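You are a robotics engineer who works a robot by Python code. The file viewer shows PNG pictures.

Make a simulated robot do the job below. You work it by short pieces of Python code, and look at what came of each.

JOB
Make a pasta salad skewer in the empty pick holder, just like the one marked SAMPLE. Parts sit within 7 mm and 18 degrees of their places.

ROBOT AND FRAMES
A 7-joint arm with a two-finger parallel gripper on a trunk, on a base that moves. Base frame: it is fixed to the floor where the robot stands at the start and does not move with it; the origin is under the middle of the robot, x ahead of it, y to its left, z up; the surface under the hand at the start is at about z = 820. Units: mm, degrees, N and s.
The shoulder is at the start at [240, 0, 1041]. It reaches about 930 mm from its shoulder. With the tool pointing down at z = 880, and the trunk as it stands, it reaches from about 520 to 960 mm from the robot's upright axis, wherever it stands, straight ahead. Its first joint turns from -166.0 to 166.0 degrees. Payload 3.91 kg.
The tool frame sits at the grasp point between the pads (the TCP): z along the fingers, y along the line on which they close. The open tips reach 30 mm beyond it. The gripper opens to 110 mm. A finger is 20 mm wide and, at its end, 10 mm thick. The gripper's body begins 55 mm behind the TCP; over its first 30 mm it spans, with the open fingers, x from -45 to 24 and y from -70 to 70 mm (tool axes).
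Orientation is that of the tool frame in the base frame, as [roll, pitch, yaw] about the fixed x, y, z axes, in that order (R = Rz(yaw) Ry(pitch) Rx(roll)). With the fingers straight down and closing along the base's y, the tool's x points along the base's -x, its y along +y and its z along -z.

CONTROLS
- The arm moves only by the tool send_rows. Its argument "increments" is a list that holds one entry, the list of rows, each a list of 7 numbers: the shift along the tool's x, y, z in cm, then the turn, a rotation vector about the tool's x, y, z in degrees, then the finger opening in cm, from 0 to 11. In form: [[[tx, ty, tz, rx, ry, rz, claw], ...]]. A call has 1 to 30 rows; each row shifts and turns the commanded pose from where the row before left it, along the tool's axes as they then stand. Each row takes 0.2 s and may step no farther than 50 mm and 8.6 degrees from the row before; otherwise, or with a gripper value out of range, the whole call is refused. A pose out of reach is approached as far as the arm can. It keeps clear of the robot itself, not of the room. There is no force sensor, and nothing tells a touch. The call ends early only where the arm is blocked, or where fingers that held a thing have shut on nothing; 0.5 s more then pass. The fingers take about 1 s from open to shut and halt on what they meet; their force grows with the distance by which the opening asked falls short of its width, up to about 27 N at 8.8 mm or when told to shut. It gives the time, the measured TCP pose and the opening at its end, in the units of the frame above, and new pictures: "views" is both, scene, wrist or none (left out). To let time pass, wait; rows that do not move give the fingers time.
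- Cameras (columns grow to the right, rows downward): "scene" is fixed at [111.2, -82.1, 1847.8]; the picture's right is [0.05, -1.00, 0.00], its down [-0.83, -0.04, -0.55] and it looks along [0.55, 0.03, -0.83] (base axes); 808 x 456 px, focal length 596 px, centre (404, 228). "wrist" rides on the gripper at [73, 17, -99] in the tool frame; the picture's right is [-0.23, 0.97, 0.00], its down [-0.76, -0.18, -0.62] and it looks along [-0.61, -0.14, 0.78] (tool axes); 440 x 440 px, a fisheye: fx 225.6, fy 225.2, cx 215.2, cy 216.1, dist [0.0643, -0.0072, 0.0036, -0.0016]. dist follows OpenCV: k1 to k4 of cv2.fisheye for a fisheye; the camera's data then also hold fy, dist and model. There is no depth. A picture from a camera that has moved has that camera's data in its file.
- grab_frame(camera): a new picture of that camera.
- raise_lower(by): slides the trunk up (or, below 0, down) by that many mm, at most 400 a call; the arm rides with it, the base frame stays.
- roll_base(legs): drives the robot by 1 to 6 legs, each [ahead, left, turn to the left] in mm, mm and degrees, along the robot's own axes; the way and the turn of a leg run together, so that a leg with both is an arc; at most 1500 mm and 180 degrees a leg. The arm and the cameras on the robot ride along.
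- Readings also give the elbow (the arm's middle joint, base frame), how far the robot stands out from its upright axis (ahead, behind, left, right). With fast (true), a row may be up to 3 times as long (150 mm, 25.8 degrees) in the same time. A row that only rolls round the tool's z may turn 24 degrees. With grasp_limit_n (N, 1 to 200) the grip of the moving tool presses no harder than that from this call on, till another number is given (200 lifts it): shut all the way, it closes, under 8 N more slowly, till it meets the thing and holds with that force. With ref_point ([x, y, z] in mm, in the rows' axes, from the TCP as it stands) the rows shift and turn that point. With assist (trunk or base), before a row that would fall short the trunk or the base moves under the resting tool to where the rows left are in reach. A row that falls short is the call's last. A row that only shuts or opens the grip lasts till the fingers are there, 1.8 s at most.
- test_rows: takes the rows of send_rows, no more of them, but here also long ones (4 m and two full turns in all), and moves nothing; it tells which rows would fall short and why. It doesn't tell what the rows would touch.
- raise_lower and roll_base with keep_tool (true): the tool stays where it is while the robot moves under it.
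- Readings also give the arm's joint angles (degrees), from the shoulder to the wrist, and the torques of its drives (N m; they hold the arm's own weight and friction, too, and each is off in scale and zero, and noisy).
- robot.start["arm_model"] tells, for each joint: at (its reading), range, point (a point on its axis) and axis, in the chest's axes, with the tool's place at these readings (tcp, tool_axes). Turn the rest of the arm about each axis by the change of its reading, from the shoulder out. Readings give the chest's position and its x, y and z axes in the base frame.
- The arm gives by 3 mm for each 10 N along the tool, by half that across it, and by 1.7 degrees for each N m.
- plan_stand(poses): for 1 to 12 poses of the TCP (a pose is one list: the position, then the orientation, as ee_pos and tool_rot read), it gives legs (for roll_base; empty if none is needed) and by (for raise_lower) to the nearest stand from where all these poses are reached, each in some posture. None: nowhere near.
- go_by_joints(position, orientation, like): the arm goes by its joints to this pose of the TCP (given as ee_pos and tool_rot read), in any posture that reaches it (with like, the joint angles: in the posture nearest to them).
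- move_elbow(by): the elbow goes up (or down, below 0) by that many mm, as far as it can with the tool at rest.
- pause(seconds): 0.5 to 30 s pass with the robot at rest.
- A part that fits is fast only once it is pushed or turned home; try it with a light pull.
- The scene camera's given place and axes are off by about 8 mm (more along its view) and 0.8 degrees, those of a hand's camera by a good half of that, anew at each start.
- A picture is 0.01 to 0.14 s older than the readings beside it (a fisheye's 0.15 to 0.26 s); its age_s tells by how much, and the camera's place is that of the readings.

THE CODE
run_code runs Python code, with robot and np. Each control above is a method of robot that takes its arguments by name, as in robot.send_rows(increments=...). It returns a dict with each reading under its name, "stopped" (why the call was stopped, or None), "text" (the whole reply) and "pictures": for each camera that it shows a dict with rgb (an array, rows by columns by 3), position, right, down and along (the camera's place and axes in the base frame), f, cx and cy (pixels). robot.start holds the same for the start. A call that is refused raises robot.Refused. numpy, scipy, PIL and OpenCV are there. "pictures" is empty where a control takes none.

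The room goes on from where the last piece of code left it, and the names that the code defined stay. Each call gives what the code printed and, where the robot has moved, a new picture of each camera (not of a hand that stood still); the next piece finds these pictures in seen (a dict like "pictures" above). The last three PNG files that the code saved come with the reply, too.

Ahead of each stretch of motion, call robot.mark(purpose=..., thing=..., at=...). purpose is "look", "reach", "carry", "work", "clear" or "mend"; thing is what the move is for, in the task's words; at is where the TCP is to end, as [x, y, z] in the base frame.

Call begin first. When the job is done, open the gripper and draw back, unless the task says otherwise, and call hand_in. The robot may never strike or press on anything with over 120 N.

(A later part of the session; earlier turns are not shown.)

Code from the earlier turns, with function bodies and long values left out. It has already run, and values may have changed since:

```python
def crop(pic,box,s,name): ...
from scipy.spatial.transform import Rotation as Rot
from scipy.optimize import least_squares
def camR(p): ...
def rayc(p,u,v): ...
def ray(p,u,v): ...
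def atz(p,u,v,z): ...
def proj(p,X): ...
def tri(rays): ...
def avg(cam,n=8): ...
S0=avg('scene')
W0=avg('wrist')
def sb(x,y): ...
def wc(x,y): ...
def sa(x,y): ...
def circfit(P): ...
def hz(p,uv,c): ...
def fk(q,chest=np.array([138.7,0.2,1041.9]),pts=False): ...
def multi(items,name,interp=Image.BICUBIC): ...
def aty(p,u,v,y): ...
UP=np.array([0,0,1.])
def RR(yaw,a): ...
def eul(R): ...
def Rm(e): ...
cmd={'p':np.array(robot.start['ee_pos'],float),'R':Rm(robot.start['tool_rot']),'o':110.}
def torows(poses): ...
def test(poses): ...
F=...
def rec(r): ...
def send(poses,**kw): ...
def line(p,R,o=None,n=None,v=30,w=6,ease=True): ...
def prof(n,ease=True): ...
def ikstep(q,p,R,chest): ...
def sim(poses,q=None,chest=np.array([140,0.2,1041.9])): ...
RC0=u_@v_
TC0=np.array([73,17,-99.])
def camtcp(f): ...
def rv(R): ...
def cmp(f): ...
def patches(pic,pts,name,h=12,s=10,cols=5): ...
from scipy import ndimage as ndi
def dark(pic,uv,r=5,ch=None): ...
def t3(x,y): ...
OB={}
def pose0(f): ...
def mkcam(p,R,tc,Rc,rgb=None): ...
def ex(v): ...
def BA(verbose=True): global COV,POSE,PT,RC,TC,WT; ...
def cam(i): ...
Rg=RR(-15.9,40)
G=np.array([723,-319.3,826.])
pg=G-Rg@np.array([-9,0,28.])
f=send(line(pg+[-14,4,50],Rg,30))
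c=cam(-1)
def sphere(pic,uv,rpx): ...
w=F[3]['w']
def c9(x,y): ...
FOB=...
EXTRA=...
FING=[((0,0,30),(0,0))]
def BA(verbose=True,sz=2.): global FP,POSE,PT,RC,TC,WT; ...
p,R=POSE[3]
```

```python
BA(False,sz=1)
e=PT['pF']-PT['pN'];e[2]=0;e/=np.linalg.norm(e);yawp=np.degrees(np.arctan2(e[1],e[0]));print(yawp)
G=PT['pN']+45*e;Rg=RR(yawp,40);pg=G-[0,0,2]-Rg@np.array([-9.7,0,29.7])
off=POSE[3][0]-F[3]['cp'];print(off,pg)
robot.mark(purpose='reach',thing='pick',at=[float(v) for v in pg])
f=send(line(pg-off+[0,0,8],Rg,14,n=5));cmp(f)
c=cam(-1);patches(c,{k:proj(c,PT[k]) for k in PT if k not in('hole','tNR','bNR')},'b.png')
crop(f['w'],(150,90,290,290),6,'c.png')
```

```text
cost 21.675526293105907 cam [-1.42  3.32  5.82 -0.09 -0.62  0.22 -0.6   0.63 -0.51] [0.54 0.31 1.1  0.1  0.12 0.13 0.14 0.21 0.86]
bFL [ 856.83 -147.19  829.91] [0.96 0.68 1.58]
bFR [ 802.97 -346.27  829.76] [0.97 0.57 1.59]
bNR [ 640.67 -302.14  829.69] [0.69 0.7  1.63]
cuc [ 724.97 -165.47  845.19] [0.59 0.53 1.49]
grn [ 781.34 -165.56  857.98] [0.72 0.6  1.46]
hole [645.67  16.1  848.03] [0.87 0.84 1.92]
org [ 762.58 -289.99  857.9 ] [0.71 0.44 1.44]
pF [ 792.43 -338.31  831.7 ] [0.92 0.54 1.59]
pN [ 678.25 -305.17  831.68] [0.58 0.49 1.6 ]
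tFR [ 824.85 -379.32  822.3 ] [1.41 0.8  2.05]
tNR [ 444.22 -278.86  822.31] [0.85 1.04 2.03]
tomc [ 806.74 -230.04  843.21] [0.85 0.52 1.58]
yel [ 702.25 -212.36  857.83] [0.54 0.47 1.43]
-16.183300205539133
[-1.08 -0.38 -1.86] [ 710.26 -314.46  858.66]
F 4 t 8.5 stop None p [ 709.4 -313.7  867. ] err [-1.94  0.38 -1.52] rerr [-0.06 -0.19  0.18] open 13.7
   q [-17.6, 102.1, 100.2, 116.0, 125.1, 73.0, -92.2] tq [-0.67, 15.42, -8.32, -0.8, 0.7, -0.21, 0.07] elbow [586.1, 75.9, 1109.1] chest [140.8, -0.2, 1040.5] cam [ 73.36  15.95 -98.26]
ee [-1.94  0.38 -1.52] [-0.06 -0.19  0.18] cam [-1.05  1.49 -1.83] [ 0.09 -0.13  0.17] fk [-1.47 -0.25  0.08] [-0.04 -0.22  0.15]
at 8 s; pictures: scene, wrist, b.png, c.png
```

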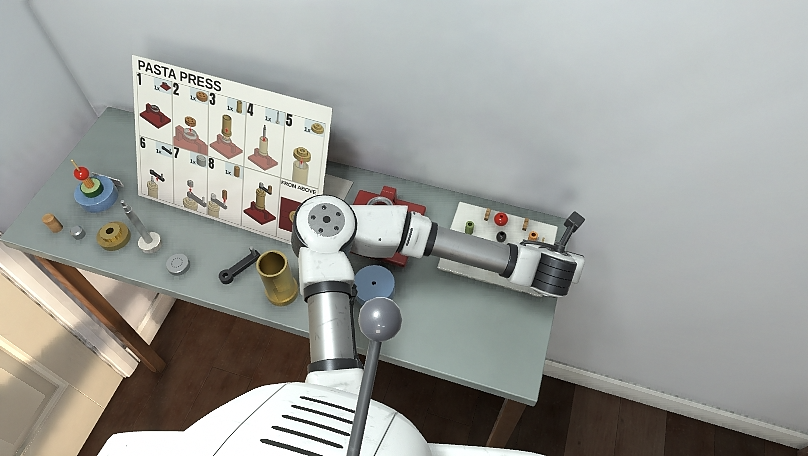

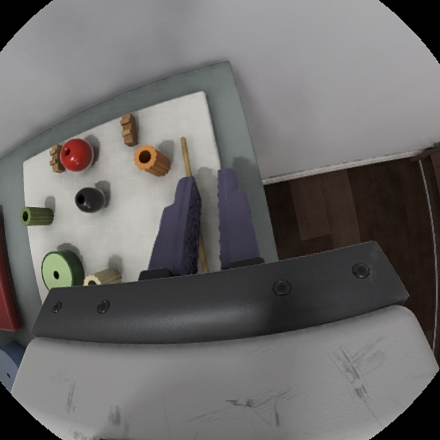

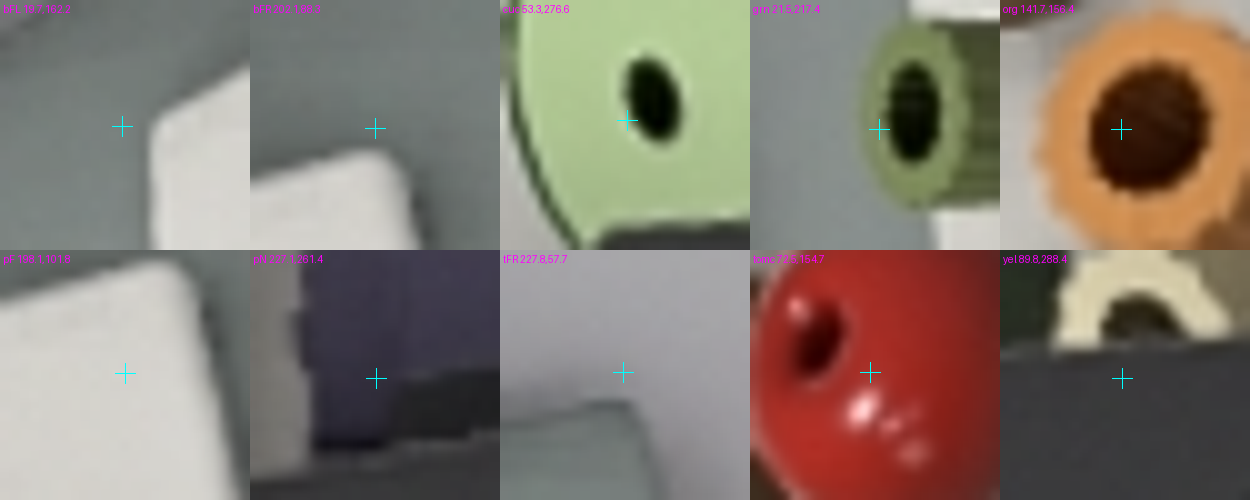

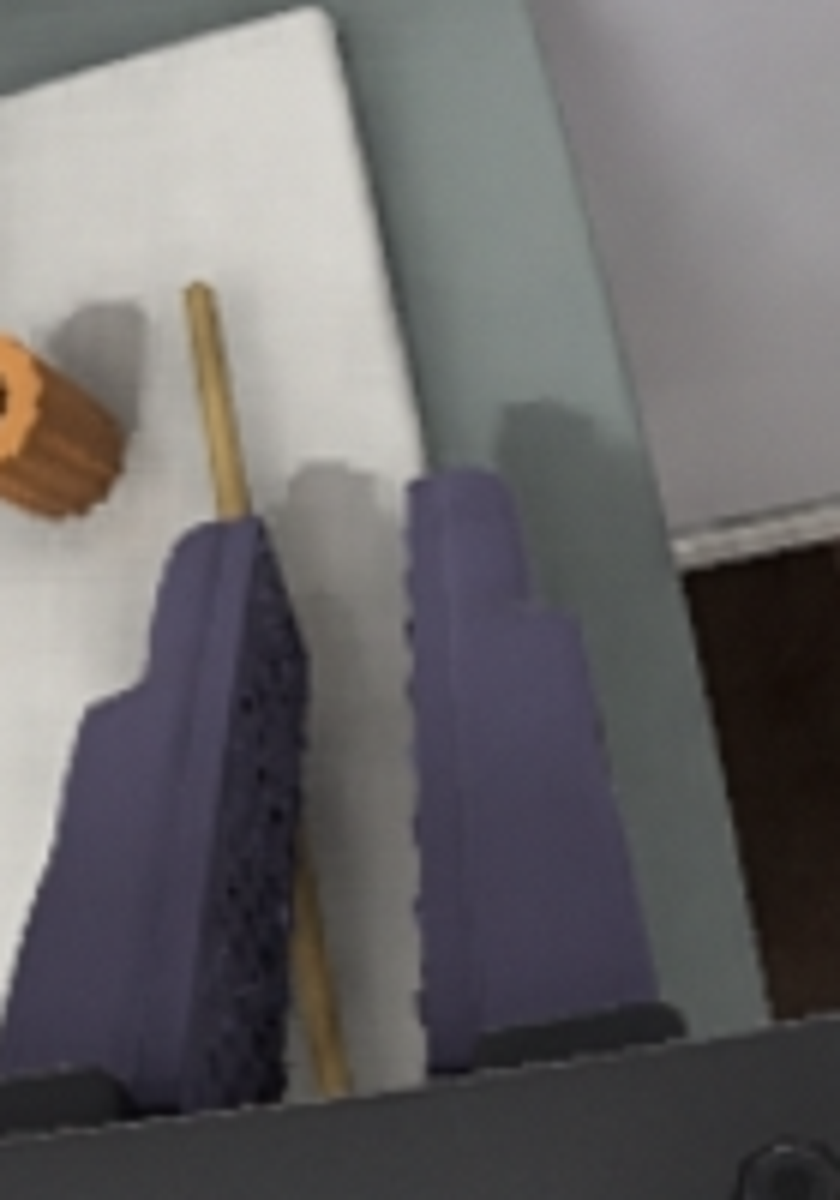

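```python
w2=robot.grab_frame(camera='wrist')['pictures']['wrist']
print(w2['position'],F[4]['w']['position'],w2['age_s'],np.abs(w2['rgb'].astype(int)-F[4]['w']['rgb']).mean())
multi([(F[4]['w'],(0,40,290,300),2.5),(w2,(0,40,290,300),2.5)],'a.png')
F[4]['w']=w2
c=cam(-1);patches(c,{k:proj(c,PT[k]) for k in PT if k not in('tNR','bNR')},'b.png')
multi([(S0,(425,190,575,310),5),(seen['scene'],(425,190,575,310),5)],'c.png')
```

```text
[ 697.9 -327.   989.4] [ 697.9 -327.   989.4] 0.225 6.049276859504133
at 8 s; pictures: a.png, b.png, c.png
```

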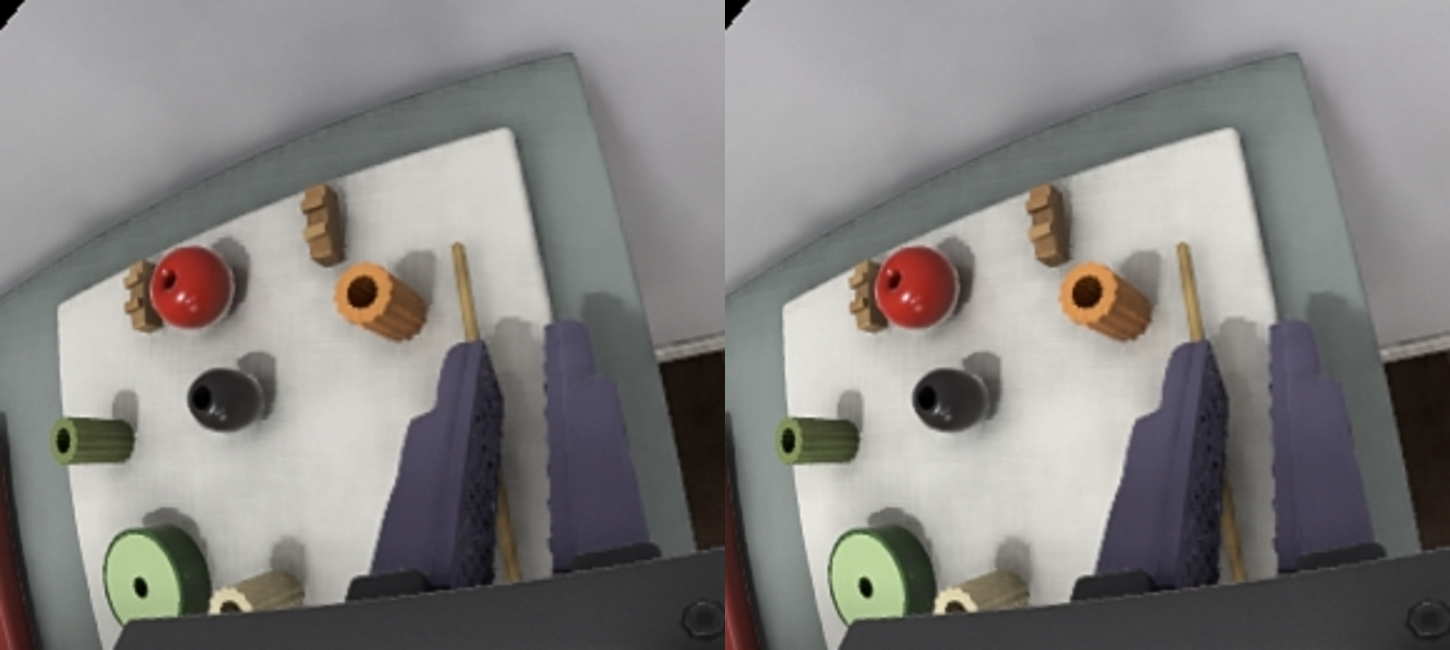

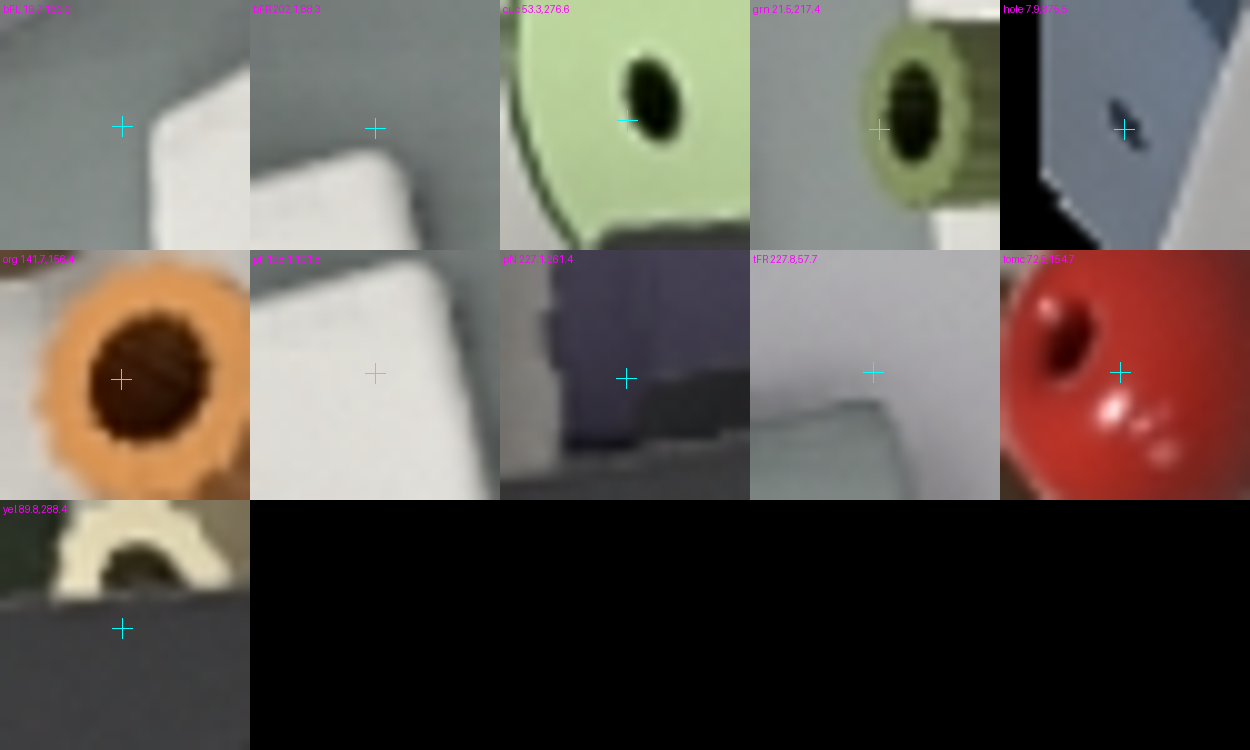

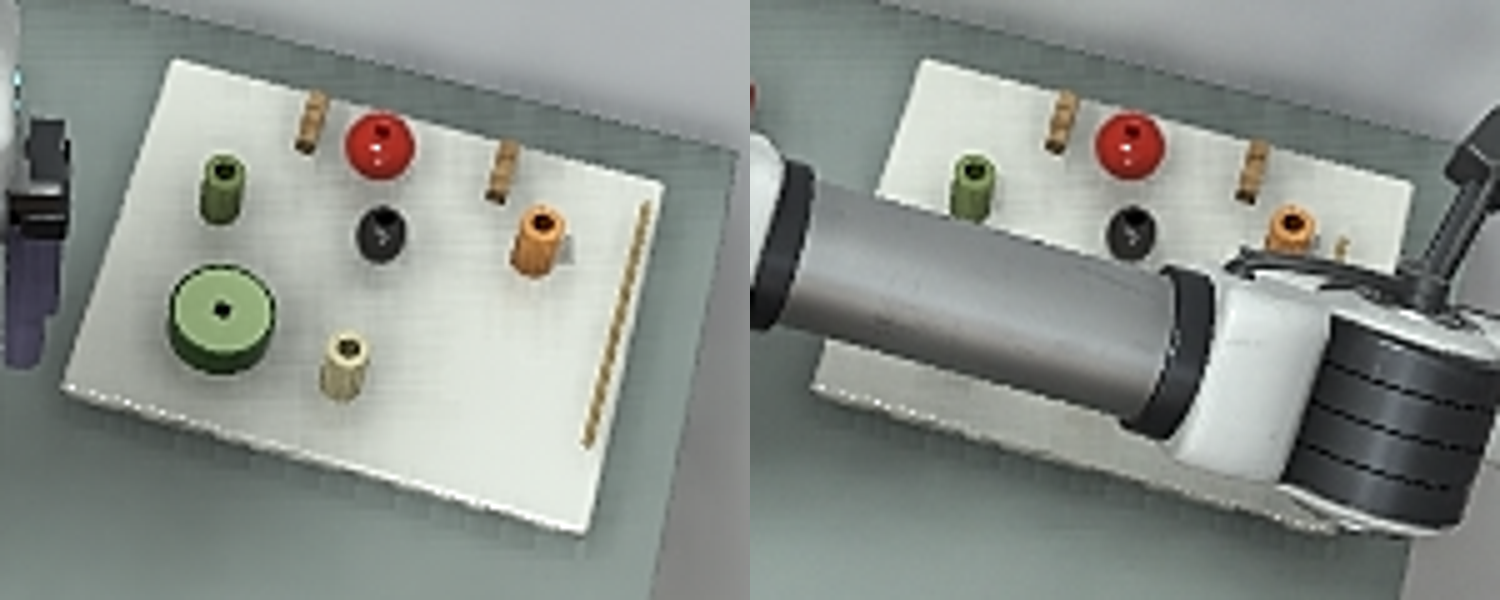

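```python
f=rec(robot.pause(seconds=0.5));cmp(f)
c=cam(-1);patches(c,{k:proj(c,PT[k]) for k in PT if k not in('tNR','bNR')},'b.png')
crop(f['w'],(150,90,290,290),6,'c.png')
```

```text
F 5 t 9.0 stop None p [ 709.5 -313.6  866.9] err [-1.84  0.48 -1.62] rerr [-0.06 -0.19  0.18] open 13.7
   q [-17.6, 102.0, 100.2, 116.0, 125.1, 73.0, -92.2] tq [-0.2, 15.54, -8.58, -1.0, 0.62, -0.15, 0.11] elbow [586.1, 75.9, 1109.1] chest [140.8, -0.2, 1040.5] cam [ 73.38  16.05 -98.24]
ee [-1.84  0.48 -1.62] [-0.06 -0.19  0.18] cam [-0.96  1.47 -1.94] [ 0.08 -0.13  0.17] fk [-1.76 -0.34 -0.54] [-0.07 -0.13  0.15]
at 9 s; pictures: scene, wrist, b.png, c.png
```

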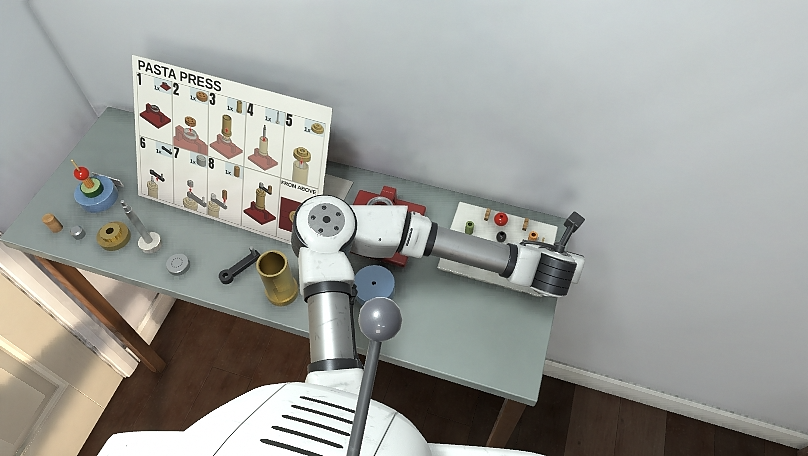

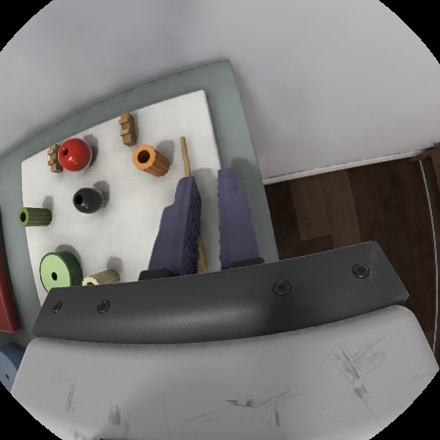

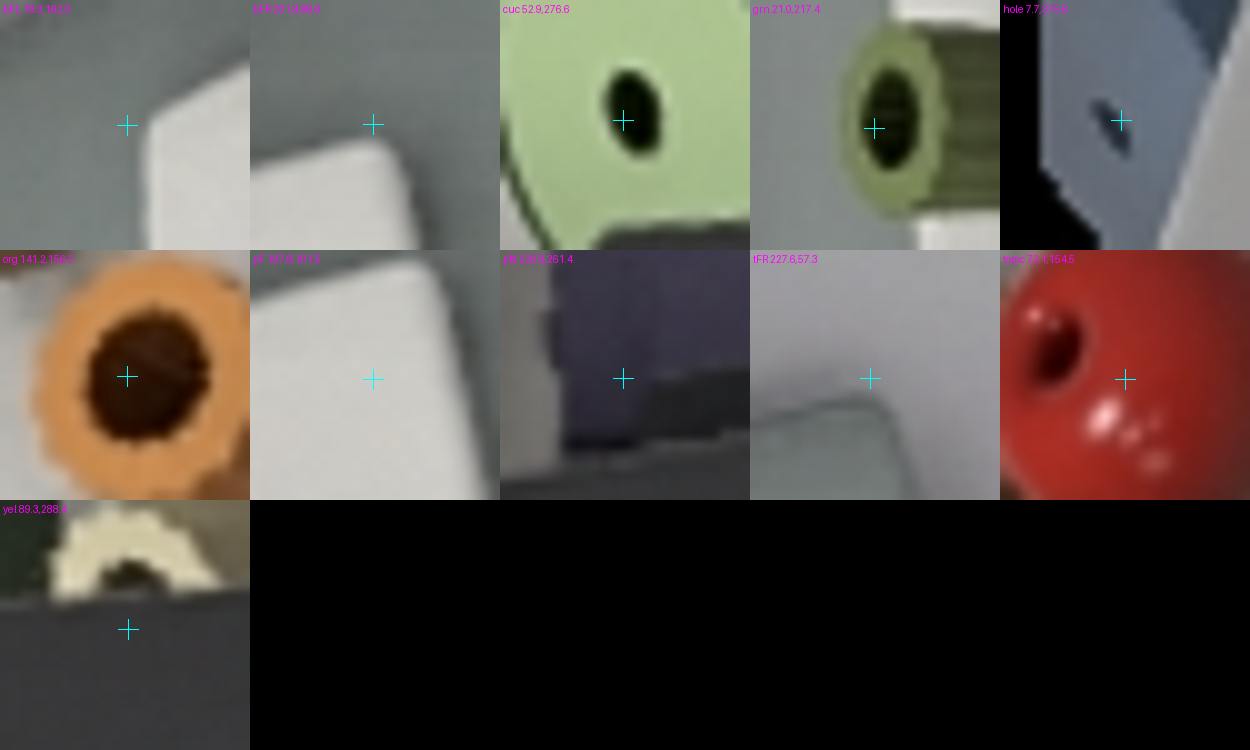

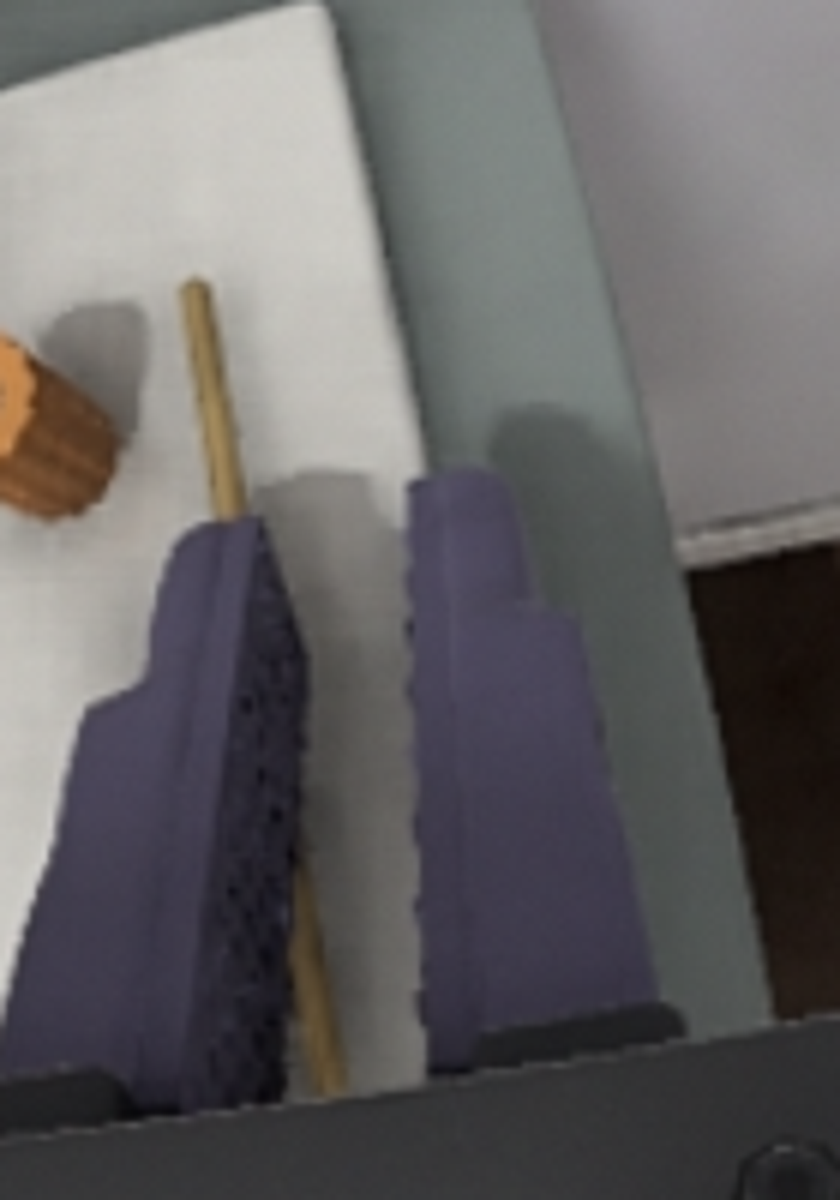

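```python
def three(f):
    p,R=camtcp(f);a,B=fk(f['r']['joint angles'],np.array([140.2,0.3,1040.5]))
    return np.array([f['p'],p,a]),Rot.from_matrix([f['R'],R,B]).mean().as_matrix()
for f in F: print((three(f)[0]-f['cp']).ravel(),three(f)[0].mean(0)-f['cp'])
OFF=np.mean([three(f)[0].mean(0)-f['cp'] for f in F[:5]],0);print(OFF)
def pose0(f):
    P,R=three(f);return (P[0]+P[1]+2*P[2]+f['cp']+OFF)/5,R
LAG=[1,2,3]
def BA(verbose=True,sz=1.):
    global TC,RC,PT,POSE,WT,FP
    fr=sorted(OB);names=sorted({k for i in fr for k in OB[i] if sum(k in OB[j] for j in fr)>=2})
    X0=[tri([ray(F[i]['w'],*OB[i][k]) for i in fr if k in OB[i]])[0] for k in names]
    P0={i:pose0(F[i]) for i in fr};n0=12
    def un(x):
        tc=TC0+x[:3];Rc=ex(x[3:6])@RC0;d=x[n0:n0+6*len(fr)].reshape(-1,6)
        po={i:(P0[i][0]+d[j,:3],ex(d[j,3:])@P0[i][1]) for j,i in enumerate(fr)}
        for i,l in zip(LAG,x[9:12]/100):
            po[i]=(po[i][0]+l*(F[i-1]['cp']-F[i]['cp']),ex(l*rv(F[i-1]['cR']@F[i]['cR'].T))@po[i][1])
        return tc,Rc,d,po,dict(zip(names,x[n0+6*len(fr):].reshape(-1,3)))
    def res(x,v=False):
        tc,Rc,d,po,X=un(x);r=[x[:3]/3.5,x[3:6]/.5,x[6:9]/[1,.5,sz],(x[9:12]-.5)/1,(d[:,:3]/.45).ravel(),(d[:,3:]/.06).ravel()]
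        for i in fr:
            c=mkcam(*po[i],tc,Rc);ks=[k for k in OB[i] if k in X]
            if not ks: continue
            e=proj(c,np.array([X[k] for k in ks]))-np.array([OB[i][k] for k in ks]);r.append((e/np.array([[.4 if k[1].isupper() else .2] for k in ks])).ravel())
            if v:print(i,d[fr.index(i)],{k:round(float(np.linalg.norm(a)),1) for k,a in zip(ks,e)})
        c=mkcam(np.zeros(3),np.eye(3),tc,Rc);e=proj(c,np.array([(a*(10+x[6]),y+np.sign(y)*x[7],30+x[8]) for (a,y),b in FOB]))-np.array([b for a,b in FOB]);r.append(e.ravel()/.5)
        if v:print('fing',e.ravel())
        for fn in EXTRA:r.append(np.atleast_1d(fn(X)))
        return np.concatenate(r)
    s=least_squares(res,np.r_[np.zeros(n0+6*len(fr)),np.ravel(X0)],loss='soft_l1',f_scale=2)
    TC,RC,d,POSE,PT=un(s.x);WT=mkcam(np.zeros(3),np.eye(3),TC,RC);sd=np.sqrt(np.diag(np.linalg.inv(s.jac.T@s.jac)));FP=s.x[6:9]+[10,0,30]
    if verbose:res(s.x,True)
    print('cost',s.cost,'cam',s.x[:n0],sd[:n0])
    for k,e in zip(names,sd[n0+6*len(fr):].reshape(-1,3)):print(k,PT[k],e)
w=F[5]['w']
OB[5]=dict(bFL=(20.9,161.4),bFR=(203.3,88.9),cuc=dark(w,(54,275.8),6.5),grn=dark(w,(22.6,216.5),6),org=dark(w,(143.2,156.2),10),tFR=(228.8,58.6),tomc=sphere(w,(74,154.5),16)[:2],hole=(6.7,276.3))
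BA()
c=cam(5);zp=PT['bFR'][2]+2
def c6(x,y):return (150+(x+.5)/6-.5,90+(y+.5)/6-.5)
A=atz(c,*c6(194,277),zp);B=atz(c,*c6(330,1085),zp);M=atz(c,*c6(229,505),zp);print(A,M,B)
e=(A-B)/np.linalg.norm(A-B);yawp=np.degrees(np.arctan2(e[1],e[0]));print(yawp)
p,R=POSE[5];print('corner',p+R@[-9.7,0,29.7],p-cmd['p'])
```

```text
[ 0.    0.    0.   -0.5   0.   -2.3  -0.02 -0.23 -1.86] [-0.17 -0.08 -1.39]
[ 0.2  -1.   -0.8  -1.19 -0.17 -1.5  -0.51 -0.38 -1.53] [-0.5  -0.52 -1.28]
[-0.7  -3.3  -1.3  -0.63 -1.38 -1.54 -0.74 -1.06 -1.23] [-0.69 -1.91 -1.36]
[-0.62 -1.54 -2.13 -0.77 -0.02 -1.15 -0.77 -0.76 -2.03] [-0.72 -0.77 -1.77]
[-1.94  0.38 -1.52 -1.05  1.49 -1.83 -1.27  0.05 -0.42] [-1.42  0.64 -1.26]
[-1.84  0.48 -1.62 -0.96  1.47 -1.94 -1.56 -0.04 -1.04] [-1.45  0.64 -1.53]
[-0.7  -0.53 -1.41]
0 [ 0.14  0.23  0.35  0.05 -0.03 -0.06] {'hole': 8.9, 'cuc': 0.2, 'yel': 0.2, 'bNR': 0.3, 'bFL': 0.2, 'tNR': 0.2, 'tomc': 0.1}
1 [-0.19 -0.1  -0.9  -0.03  0.03 -0.02] {'hole': 7.1, 'cuc': 0.2, 'yel': 0.1, 'org': 0.1, 'grn': 0.3, 'bNR': 0.2, 'bFR': 0.3, 'bFL': 0.4, 'tNR': 0.1, 'tFR': 0.6, 'pF': 0.2, 'pN': 0.3, 'tomc': 0.3}
2 [ 0.55 -0.06  0.08 -0.   -0.03 -0.01] {'org': 0.1, 'grn': 0.1, 'bFR': 0.3, 'bFL': 0.5, 'tFR': 0.2, 'pF': 0.4, 'pN': 0.7, 'tomc': 0.2}
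3 [-0.48 -0.19 -0.51 -0.01  0.06  0.  ] {'bFL': 0.4, 'bFR': 0.1, 'cuc': 0.1, 'grn': 0.0, 'org': 0.1, 'yel': 0.1, 'pF': 0.2, 'pN': 0.2, 'tFR': 0.2, 'tomc': 0.2}
5 [ 0.    0.12  1.02 -0.   -0.02  0.18] {'bFL': 0.1, 'bFR': 0.2, 'cuc': 0.2, 'grn': 0.1, 'org': 0.1, 'tFR': 0.2, 'tomc': 0.3, 'hole': 73.7}
fing [ 0.17 -0.03  0.08 -0.33 -0.16  0.47  0.09 -0.37  0.02 -0.48 -0.36  0.77 -0.14 -0.18  0.34  0.06 -0.12  0.34 -0.08 -0.05]
cost 992.034743289234 cam [-1.46  2.96  5.74 -0.21 -0.55  0.13 -0.59  0.64 -0.37  0.38  0.6   0.25] [0.53 0.31 1.05 0.1  0.11 0.12 0.14 0.21 0.82 0.19 0.26 0.38]
bFL [ 857.86 -147.28  828.25] [0.93 0.72 1.51]
bFR [ 803.52 -347.28  828.16] [0.94 0.46 1.53]
bNR [ 640.51 -302.15  828.12] [0.77 0.78 1.58]
cuc [ 725.23 -165.32  843.93] [0.49 0.46 1.37]
grn [ 781.85 -165.66  856.75] [0.61 0.51 1.36]
hole [668.36  37.09 809.41] [29.44 29.51 53.83]
org [ 762.9  -290.49  856.62] [0.64 0.33 1.34]
pF [ 792.79 -339.19  830.13] [0.93 0.48 1.55]
pN [ 678.   -305.5   830.11] [0.6  0.48 1.56]
tFR [ 824.32 -380.08  822.35] [1.78 0.8  2.45]
tNR [ 443.76 -277.68  822.36] [0.92 1.39 2.44]
tomc [ 807.44 -230.26  841.35] [0.69 0.42 1.4 ]
yel [ 702.44 -212.24  856.53] [0.48 0.41 1.34]
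[ 774.75 -315.94  830.16] [ 746.22 -307.49  830.16] [ 678.71 -287.89  830.16]
-16.28108432408055
corner [ 721.32 -316.88  839.18] [-1.32  0.39 -0.39]
at 9 s; pictures: none, as the robot has not moved
```

```python
OB[5]['hole']=(6.7,376.3);BA()
c=cam(5);zp=PT['bFR'][2]+2
A=atz(c,*c6(194,277),zp);B=atz(c,*c6(330,1085),zp);print(A,B)
e=(A-B)/np.linalg.norm(A-B);yawp=np.degrees(np.arctan2(e[1],e[0]));print(yawp)
p,R=POSE[5];print('corner',p+R@[-9.7,0,29.7],p-cmd['p'])
g=c['rgb'][...,2].astype(float)
for v in(145,155,165):print(g[v,178:196].astype(int))
G=A-72*e;print(G,(PT['org']-G)@e,(PT['org']-G)@np.cross(UP,e))
```

```text
0 [ 0.12 -0.04  0.17 -0.01 -0.02 -0.  ] {'hole': 0.1, 'cuc': 0.1, 'yel': 0.2, 'bNR': 0.3, 'bFL': 0.3, 'tNR': 0.4, 'tomc': 0.1}
1 [-0.44  0.02 -0.13  0.    0.03  0.  ] {'hole': 0.2, 'cuc': 0.1, 'yel': 0.1, 'org': 0.1, 'grn': 0.1, 'bNR': 0.1, 'bFR': 0.3, 'bFL': 0.2, 'tNR': 0.3, 'tFR': 0.6, 'pF': 0.3, 'pN': 0.2, 'tomc': 0.2}
2 [ 0.7   0.03  0.07  0.   -0.04 -0.01] {'org': 0.0, 'grn': 0.1, 'bFR': 0.3, 'bFL': 0.5, 'tFR': 0.2, 'pF': 0.5, 'pN': 0.6, 'tomc': 0.2}
3 [-0.37 -0.26 -0.81 -0.01  0.06 -0.01] {'bFL': 0.4, 'bFR': 0.1, 'cuc': 0.1, 'grn': 0.1, 'org': 0.0, 'yel': 0.1, 'pF': 0.2, 'pN': 0.3, 'tFR': 0.3, 'tomc': 0.2}
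5 [ 0.07  0.26  0.6  -0.   -0.04  0.02] {'bFL': 0.1, 'bFR': 0.1, 'cuc': 0.1, 'grn': 0.1, 'org': 0.0, 'tFR': 0.1, 'tomc': 0.3, 'hole': 0.1}
fing [ 0.12  0.02  0.02 -0.28 -0.12  0.42  0.13 -0.45  0.07 -0.48 -0.33  0.77 -0.13 -0.21  0.42  0.05 -0.06  0.32 -0.08 -0.06]
cost 24.018398528519388 cam [-1.7   2.71  5.77 -0.3  -0.49  0.12 -0.62  0.59 -0.42  0.28  0.75  0.35] [0.51 0.28 1.04 0.1  0.11 0.12 0.14 0.21 0.81 0.14 0.24 0.33]
bFL [ 858.76 -147.07  827.11] [0.9  0.7  1.43]
bFR [ 804.   -347.53  827.08] [0.91 0.46 1.45]
bNR [ 640.63 -302.56  827.04] [0.76 0.75 1.5 ]
cuc [ 725.69 -165.07  842.97] [0.48 0.42 1.28]
grn [ 782.52 -165.31  855.72] [0.58 0.47 1.27]
hole [645.61  16.92 848.11] [0.63 0.66 1.41]
org [ 763.21 -290.43  855.78] [0.62 0.33 1.27]
pF [ 793.28 -339.4   829.1 ] [0.91 0.48 1.47]
pN [ 678.1  -305.5   829.14] [0.59 0.47 1.49]
tFR [ 824.46 -380.36  821.8 ] [1.69 0.8  2.34]
tNR [ 443.24 -278.24  821.83] [0.94 1.22 2.33]
tomc [ 808.04 -230.15  840.33] [0.67 0.41 1.33]
yel [ 702.66 -212.12  855.76] [0.48 0.39 1.27]
[ 775.11 -315.94  829.08] [ 678.85 -287.49  829.08]
-16.466802376079436
corner [ 721.39 -316.77  838.77] [-1.26  0.53 -0.81]
[159 157 136 104  84  81  69  62 107 148 157 160 164 168 173 179 181 184]
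[160 160 159 156 123  81  85  83  73  91 124 149 149 154 158 162 168 172]
[153 154 155 155 156 136 105  87  92  84  72  94 135 143 147 151 154 158]
[ 706.06 -295.53  829.08] 53.36116889976 21.095030013226594
at 9 s; pictures: none, as the robot has not moved
```

```python
def send(poses,settle=True,**kw):
    r=robot.send_rows(increments=[torows(poses)],**kw)
    cmd['p'],cmd['R'],cmd['o']=np.array(poses[-1][0],float),poses[-1][1],poses[-1][2]
    if r['stopped']: print('STOPPED',r['text'])
    elif settle: r=robot.pause(seconds=0.5)
    return rec(r)
Rg=RR(yawp,40);pg=G-[0,0,2]-Rg@np.array([-9.7,0,29.7]);off=POSE[5][0]-F[5]['cp']
robot.mark(purpose='reach',thing='pick',at=[float(v) for v in pg])
p0=cmd['p'].copy();d=pg-off-p0;print(d)
PS=[(p0+d*[a,a,b],Rg,18) for a,b in((.2,0),(.55,.05),(.85,.15),(1,.3),(1,.55),(1,.8),(1,1))]
f=send(PS);cmp(f)
def auto(i,keys,r={}):
    c=cam(i);o={}
    for k in keys:
        uv=proj(c,PT[k]);dist=np.linalg.norm(PT[k]-c['position'])
        if k=='tomc':o[k]=sphere(c,uv,13.8/dist*230)[:2]
        else:o[k]=dark(c,uv,r.get(k,6.0/dist*230))
    return o
i=len(F)-1;OB[i]=auto(i,['org','tomc','grn']);patches(f['w'],OB[i],'b.png');BA()
p,R=POSE[i];print('corner',p+R@[-9.7,0,29.7],p-cmd['p'])
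crop(f['w'],(150,90,290,290),6,'c.png')
```

```text
[-15.2   21.32 -11.65]
F 6 t 11.1 stop None p [ 694.7 -293.5  856. ] err [-1.44 -0.74 -0.88] rerr [-0.11 -0.38  0.07] open 17.8
   q [-20.8, 101.5, 101.0, 120.8, 127.6, 73.2, -94.0] tq [-0.02, 13.9, -6.64, -0.1, 0.06, -0.29, 0.05] elbow [582.9, 94.1, 1108.1] chest [140.6, -0.1, 1040.6] cam [ 73.99  16.64 -99.33]
ee [-1.44 -0.74 -0.88] [-0.11 -0.38  0.07] cam [-0.72 -0.37  0.05] [-0.02 -0.42 -0.  ] fk [-0.79 -1.13  1.19] [-0.16 -0.37  0.05]
0 [ 0.09  0.    0.18 -0.01 -0.02 -0.  ] {'hole': 0.1, 'cuc': 0.1, 'yel': 0.1, 'bNR': 0.3, 'bFL': 0.4, 'tNR': 0.5, 'tomc': 0.1}
1 [-0.4   0.06 -0.21  0.01  0.03  0.  ] {'hole': 0.1, 'cuc': 0.1, 'yel': 0.1, 'org': 0.1, 'grn': 0.1, 'bNR': 0.2, 'bFR': 0.3, 'bFL': 0.1, 'tNR': 0.4, 'tFR': 0.6, 'pF': 0.3, 'pN': 0.2, 'tomc': 0.2}
2 [ 0.69  0.01 -0.02  0.   -0.03 -0.01] {'org': 0.0, 'grn': 0.1, 'bFR': 0.3, 'bFL': 0.5, 'tFR': 0.2, 'pF': 0.5, 'pN': 0.6, 'tomc': 0.2}
3 [-0.37 -0.4  -1.1  -0.01  0.07 -0.02] {'bFL': 0.4, 'bFR': 0.1, 'cuc': 0.1, 'grn': 0.1, 'org': 0.1, 'yel': 0.1, 'pF': 0.2, 'pN': 0.3, 'tFR': 0.3, 'tomc': 0.2}
5 [ 0.09  0.06  0.25 -0.01 -0.03  0.02] {'bFL': 0.1, 'bFR': 0.1, 'cuc': 0.1, 'grn': 0.1, 'org': 0.0, 'tFR': 0.1, 'tomc': 0.2, 'hole': 0.1}
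6 [-0.02  0.24  0.6   0.02 -0.02  0.01] {'org': 0.1, 'tomc': 0.1, 'grn': 0.1}
fing [ 0.12  0.02  0.01 -0.27 -0.14  0.43  0.11 -0.43  0.07 -0.48 -0.34  0.79 -0.13 -0.2   0.41  0.06 -0.07  0.34 -0.08 -0.06]
cost 26.164133465627742 cam [-1.72  2.65  5.87 -0.32 -0.47  0.11 -0.61  0.6  -0.24  0.26  0.72  0.29] [0.51 0.28 1.02 0.1  0.1  0.12 0.14 0.21 0.77 0.13 0.23 0.32]
bFL [ 859.15 -147.    826.28] [0.87 0.69 1.34]
bFR [ 804.4  -347.81  826.26] [0.88 0.42 1.36]
bNR [ 640.74 -302.81  826.22] [0.75 0.74 1.42]
cuc [ 725.87 -165.06  842.2 ] [0.46 0.41 1.2 ]
grn [ 782.8  -165.29  854.93] [0.55 0.47 1.18]
hole [645.67  17.19 847.25] [0.62 0.63 1.32]
org [ 763.5  -290.57  855.05] [0.6  0.3  1.18]
pF [ 793.66 -339.66  828.29] [0.88 0.45 1.38]
pN [ 678.24 -305.72  828.33] [0.58 0.44 1.41]
tFR [ 824.91 -380.72  821.  ] [1.68 0.78 2.3 ]
tNR [ 443.   -278.52  821.04] [0.93 1.22 2.29]
tomc [ 808.39 -230.16  839.43] [0.64 0.39 1.22]
yel [ 702.81 -212.19  855.02] [0.47 0.38 1.19]
corner [ 706.71 -296.51  828.41] [-0.83 -0.42  0.43]
at 11 s; pictures: scene, wrist, b.png, c.png
```

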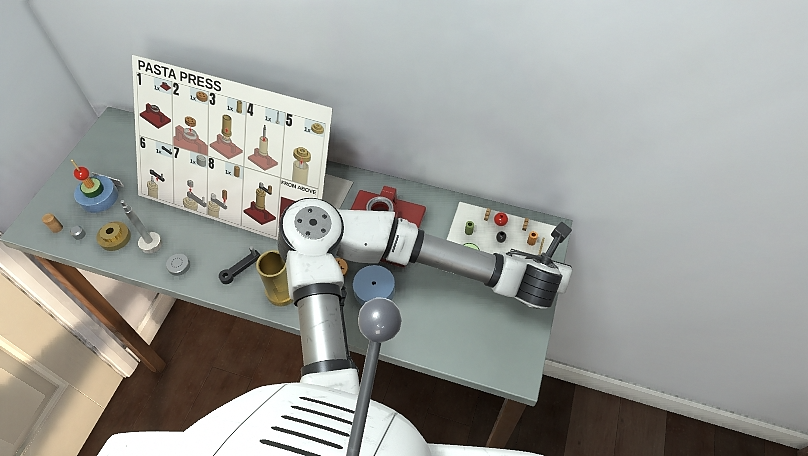

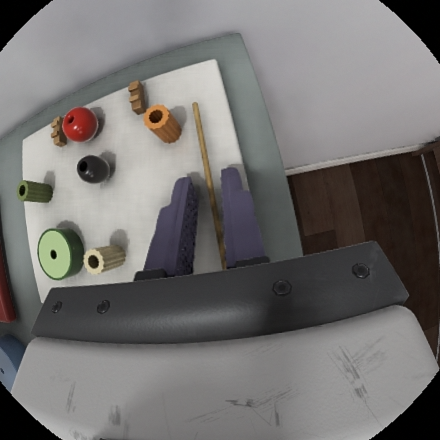

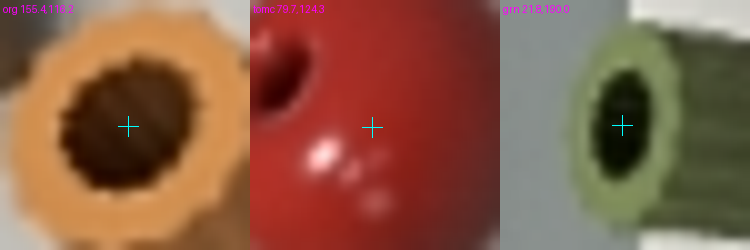

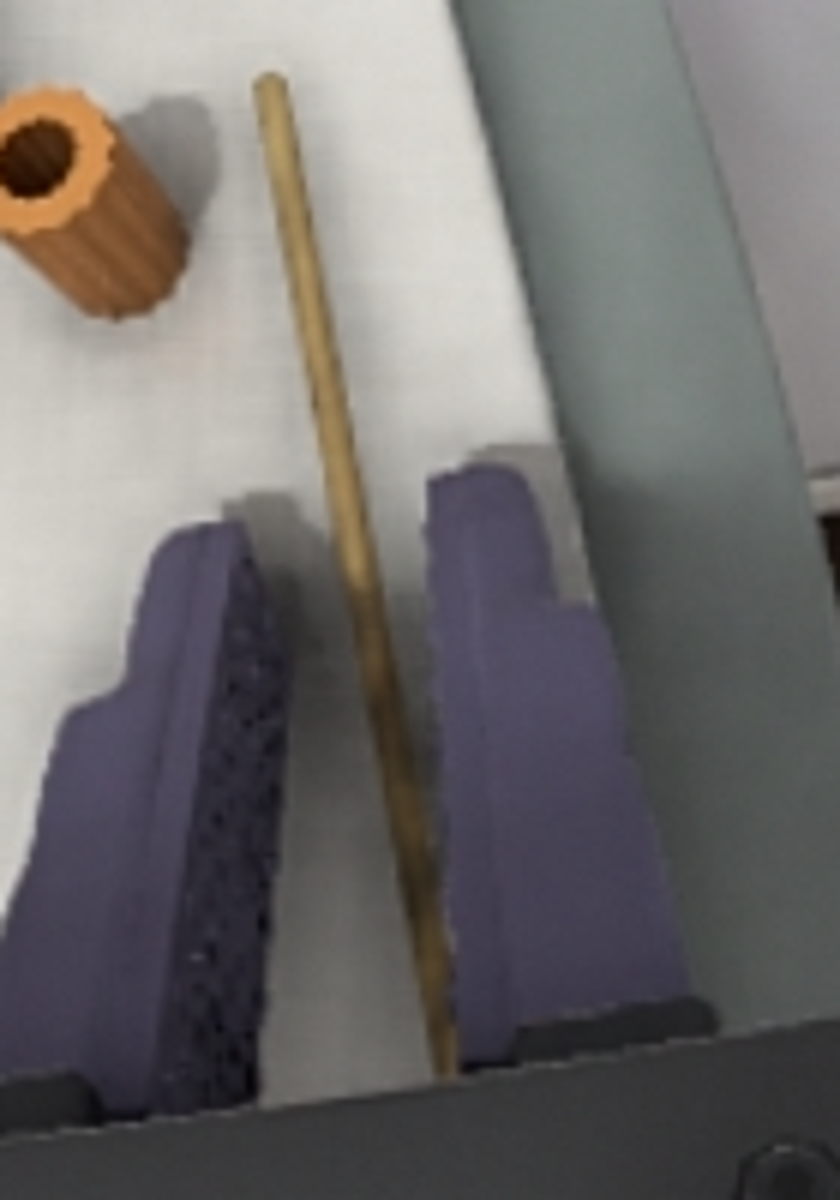

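```python
def jac(q,pt):
    q=np.array(q,float);p,R=fk(q);J=[]
    for i in range(7):
        dq=np.zeros(7);dq[i]=.01;a,B=fk(q+dq);J.append(((a+B@pt)-(p+R@pt))/np.radians(.01)/1000)
    return np.array(J)
def force(f,f0,pt=(0,0,25)):
    J=jac(f['r']['joint angles'],np.array(pt,float));dt=np.array(f['r']['joint torques'])-f0['r']['joint torques']
    w=1/np.array([.3,.3,.25,.15,.08,.08,.05]);x=np.linalg.lstsq(J*w[:,None],-dt*w,rcond=None)[0];print('ext force',x,'res',J@x+dt)
force(F[6],F[5],(-10,0,30));force(F[3],F[5]);force(F[4],F[5])
```

```text
ext force [0.9  0.17 3.98] res [-0.17 -0.13  0.25  0.18  0.13  0.01 -0.06]
ext force [-0.39 -0.04 -0.03] res [ 0.31  0.05  0.2   0.06  0.06  0.04 -0.01]
ext force [-0.02  0.04  0.2 ] res [-0.48 -0.05  0.18  0.19  0.1  -0.05 -0.04]
at 11 s; pictures: none, as the robot has not moved
```

```python
f=send([(cmd['p'],cmd['R'],0)]);cmp(f);force(f,F[5],(-10,0,30))
crop(f['w'],(150,90,290,290),6,'c.png')
```

```text
F 7 t 12.4 stop None p [ 695.  -292.8  858.1] err [-1.14 -0.04  1.22] rerr [-0.13 -0.17  0.1 ] open 2.2
   q [-20.9, 101.5, 100.9, 120.7, 127.2, 73.1, -93.8] tq [0.44, 13.39, -6.85, 0.06, 0.16, -0.62, 0.06] elbow [582.9, 94.1, 1108.1] chest [140.5, -0.0, 1040.5] cam [ 72.05  16.4  -97.24]
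ee [-1.14 -0.04  1.22] [-0.13 -0.17  0.1 ] cam [-0.75  0.54 -0.74] [-0.08 -0.1   0.15] fk [-0.6  -0.6   1.17] [-0.16 -0.06  0.11]
ext force [0.71 1.71 4.56] res [-0.37 -0.38  0.23  0.25  0.18  0.   -0.03]
at 12 s; pictures: scene, wrist, c.png
```

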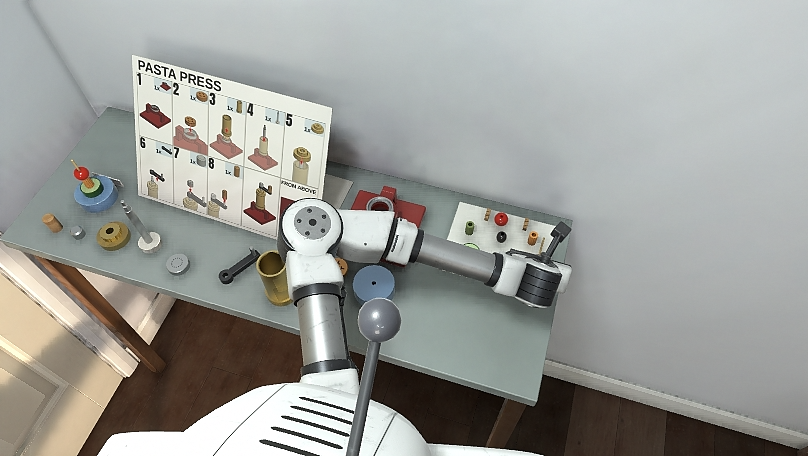

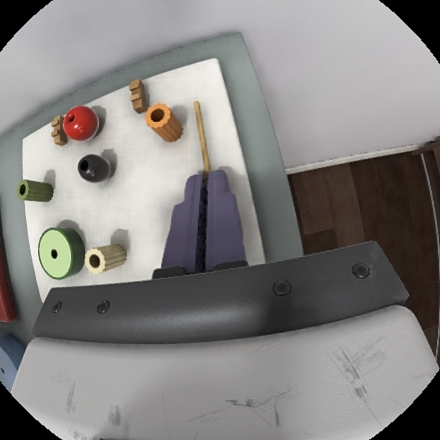

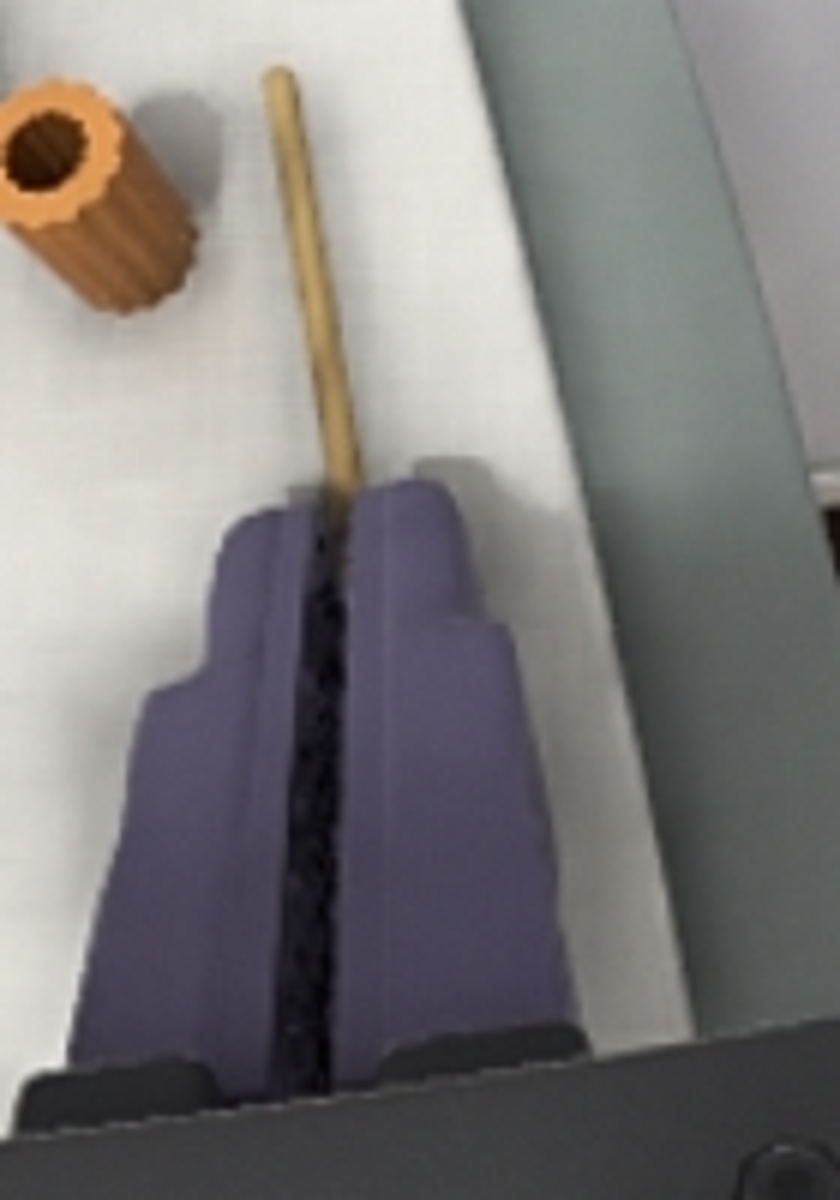

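```python
OB[6].update(auto(6,['cuc','yel']));OB[7]=auto(7,['org','tomc','grn','cuc','yel'])
EXTRA.append(lambda X:(X['tFR'][2]-821)/1.5)
BA(False)
c=cam(7);p,R=POSE[7];zp=PT['bFR'][2]+2
tip=R.T@(atz(c,*c6(279,66),zp)-p);mid=R.T@(atz(c,*c6(343,480),zp)-p);ax=(tip-mid)/np.linalg.norm(tip-mid);print(tip,mid,ax,tip-72*ax)
from scipy.interpolate import CubicSpline,PchipInterpolator
from scipy.spatial.transform import RotationSpline
def path(vias,v=30,w=6.5,n=None):
    P=np.array([cmd['p']]+[x[0] for x in vias],float);R0=cmd['R'];V=np.array([np.zeros(3)]+[rv(x[1]@R0.T) for x in vias]);O=[x[2] for x in vias]
    t=np.r_[0,np.cumsum([max(np.linalg.norm(P[i+1]-P[i])/v,np.linalg.norm(V[i+1]-V[i])/w,.1) for i in range(len(vias))])]
    sp=PchipInterpolator(t,P);sr=PchipInterpolator(t,V)
    n=int(np.ceil(t[-1]))+2 if n is None else n
    ww=np.ones(n);ww[[0,-1]]=.35;ww[[1,-2]]=.75;ts=np.cumsum(ww)/ww.sum()*t[-1]
    return [(sp(s),ex(sr(s))@R0,O[min(len(O)-1,int(np.searchsorted(t,s))-1)]) for s in ts]
def chk(PS):
    r=np.array(torows(PS));print(len(r),'max step',np.linalg.norm(r[:,:3],axis=1).max()*10,np.linalg.norm(r[:,3:6],axis=1).max())
Ri=RR(-105,-50);H=PT['hole'].copy();pi=H+[0,0,18]-Ri@tip;print(pi,Ri@ax)
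def slerp(A,B,s):return ex(rv(B@A.T)*s)@A
PS=path([(cmd['p']+[-3,0,30],cmd['R'],0),(cmd['p']+[-20,45,90],slerp(cmd['R'],Ri,.2),0),(pi+[3,-40,12],slerp(cmd['R'],Ri,.9),0),(pi,Ri,0)],w=6);chk(PS)
for q,Q,o in PS[::2]:print((q+Q@tip).round(),(q+Q@TC).round(),(q+Q@(tip-120*ax)).round())
test(PS+[(pi-[0,0,45],Ri,0)])
```

```text
cost 28.592817252224002 cam [-1.76  2.64  5.87 -0.32 -0.44  0.11 -0.62  0.6  -0.2   0.25  0.68  0.24] [0.5  0.27 0.96 0.09 0.1  0.12 0.14 0.21 0.73 0.13 0.22 0.3 ]
bFL [ 859.26 -147.06  826.03] [0.83 0.68 1.21]
bFR [ 804.56 -348.01  826.01] [0.83 0.4  1.23]
bNR [ 640.76 -303.    825.97] [0.72 0.73 1.29]
cuc [ 725.86 -165.13  841.9 ] [0.43 0.41 1.07]
grn [ 782.87 -165.38  854.68] [0.51 0.45 1.05]
hole [645.65  17.2  846.93] [0.61 0.61 1.2 ]
org [ 763.59 -290.74  854.85] [0.55 0.28 1.05]
pF [ 793.8  -339.85  828.04] [0.83 0.43 1.26]
pN [ 678.29 -305.9   828.09] [0.55 0.43 1.28]
tFR [ 824.99 -380.9   820.9 ] [1.06 0.58 1.25]
tNR [ 442.92 -278.68  820.93] [0.88 1.05 1.29]
tomc [ 808.52 -230.26  839.14] [0.59 0.37 1.08]
yel [ 702.9  -212.28  854.82] [0.42 0.36 1.06]
[45.23  0.96 76.38] [ 4.85 -0.47 42.32] [0.76 0.03 0.64] [-9.78 -0.99 29.98]
[638.96 -11.49 948.68] [-0.03  0.01 -1.  ]
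23 max step 22.206808152877848 7.769178555918638
[ 775. -317.  839.] [ 685. -310.  985.] [ 661. -280.  839.]
[ 768. -313.  877.] [ 680. -309. 1026.] [ 655. -273.  881.]
[ 751. -291.  896.] [ 678. -302. 1052.] [ 646. -237.  920.]
[ 735. -265.  894.] [ 674. -293. 1053.] [ 641. -204.  935.]
[ 721. -239.  888.] [ 669. -283. 1046.] [ 638. -175.  946.]
[ 707. -209.  883.] [ 661. -271. 1037.] [ 637. -146.  957.]
[ 693. -176.  879.] [ 652. -256. 1026.] [ 637. -117.  967.]
[ 680. -140.  876.] [ 640. -236. 1014.] [638. -90. 976.]
[ 668. -101.  874.] [ 627. -211. 1000.] [641. -62. 984.]
[658. -59. 874.] [ 613. -182.  986.] [644. -34. 990.]
[649. -12. 872.] [ 598. -145.  969.] [647.  -3. 991.]
[646.  17. 865.] [ 590. -120.  954.] [649.  16. 985.]
every row is in reach
at 12 s; pictures: scene, wrist
```

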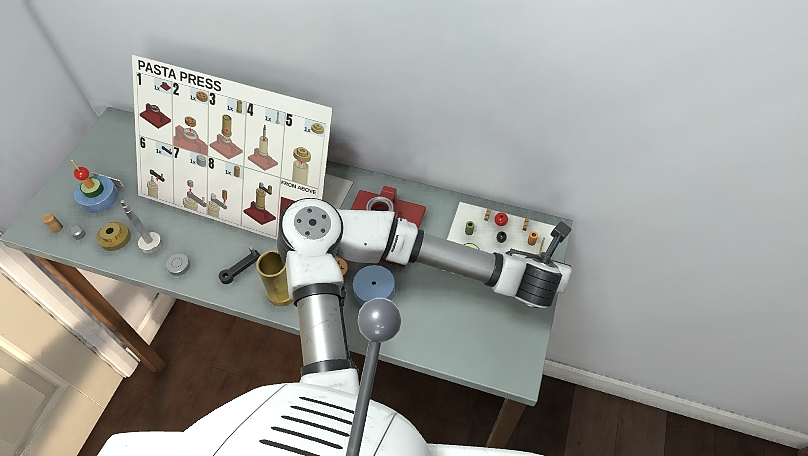

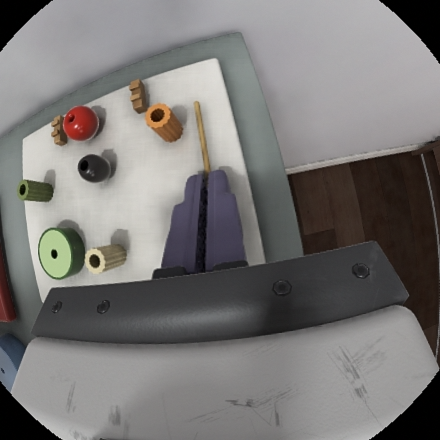

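```python
PS=path([(cmd['p']+[-3,0,30],cmd['R'],0),(cmd['p']+[-25,45,100],slerp(cmd['R'],Ri,.2),0),(pi+[0,-40,18],slerp(cmd['R'],Ri,.9),0),(pi,Ri,0)],w=6);chk(PS)
robot.mark(purpose='carry',thing='pick',at=[float(v) for v in pi-[0,0,40]])
f=send(PS[:3],settle=False)
multi([(F[7]['w'],(170,90,250,200),8),(f['w'],(170,90,250,200),8)],'a.png')
```

```text
23 max step 25.48331895847616 7.769178555918638
F 8 t 13.6 stop None p [ 686.1 -287.1  909.8] err [-1.81  0.29 -2.39] rerr [-0.08  0.05  0.22] open 2.2
   q [-23.0, 106.9, 94.6, 121.7, 117.0, 74.3, -88.1] tq [0.18, 14.04, -8.05, -1.82, 0.72, -0.18, 0.04] elbow [569.0, 102.0, 1142.1] chest [140.2, 0.1, 1040.7] cam [ 73.73  16.38 -98.24]
at 14 s; pictures: scene, wrist, a.png
```

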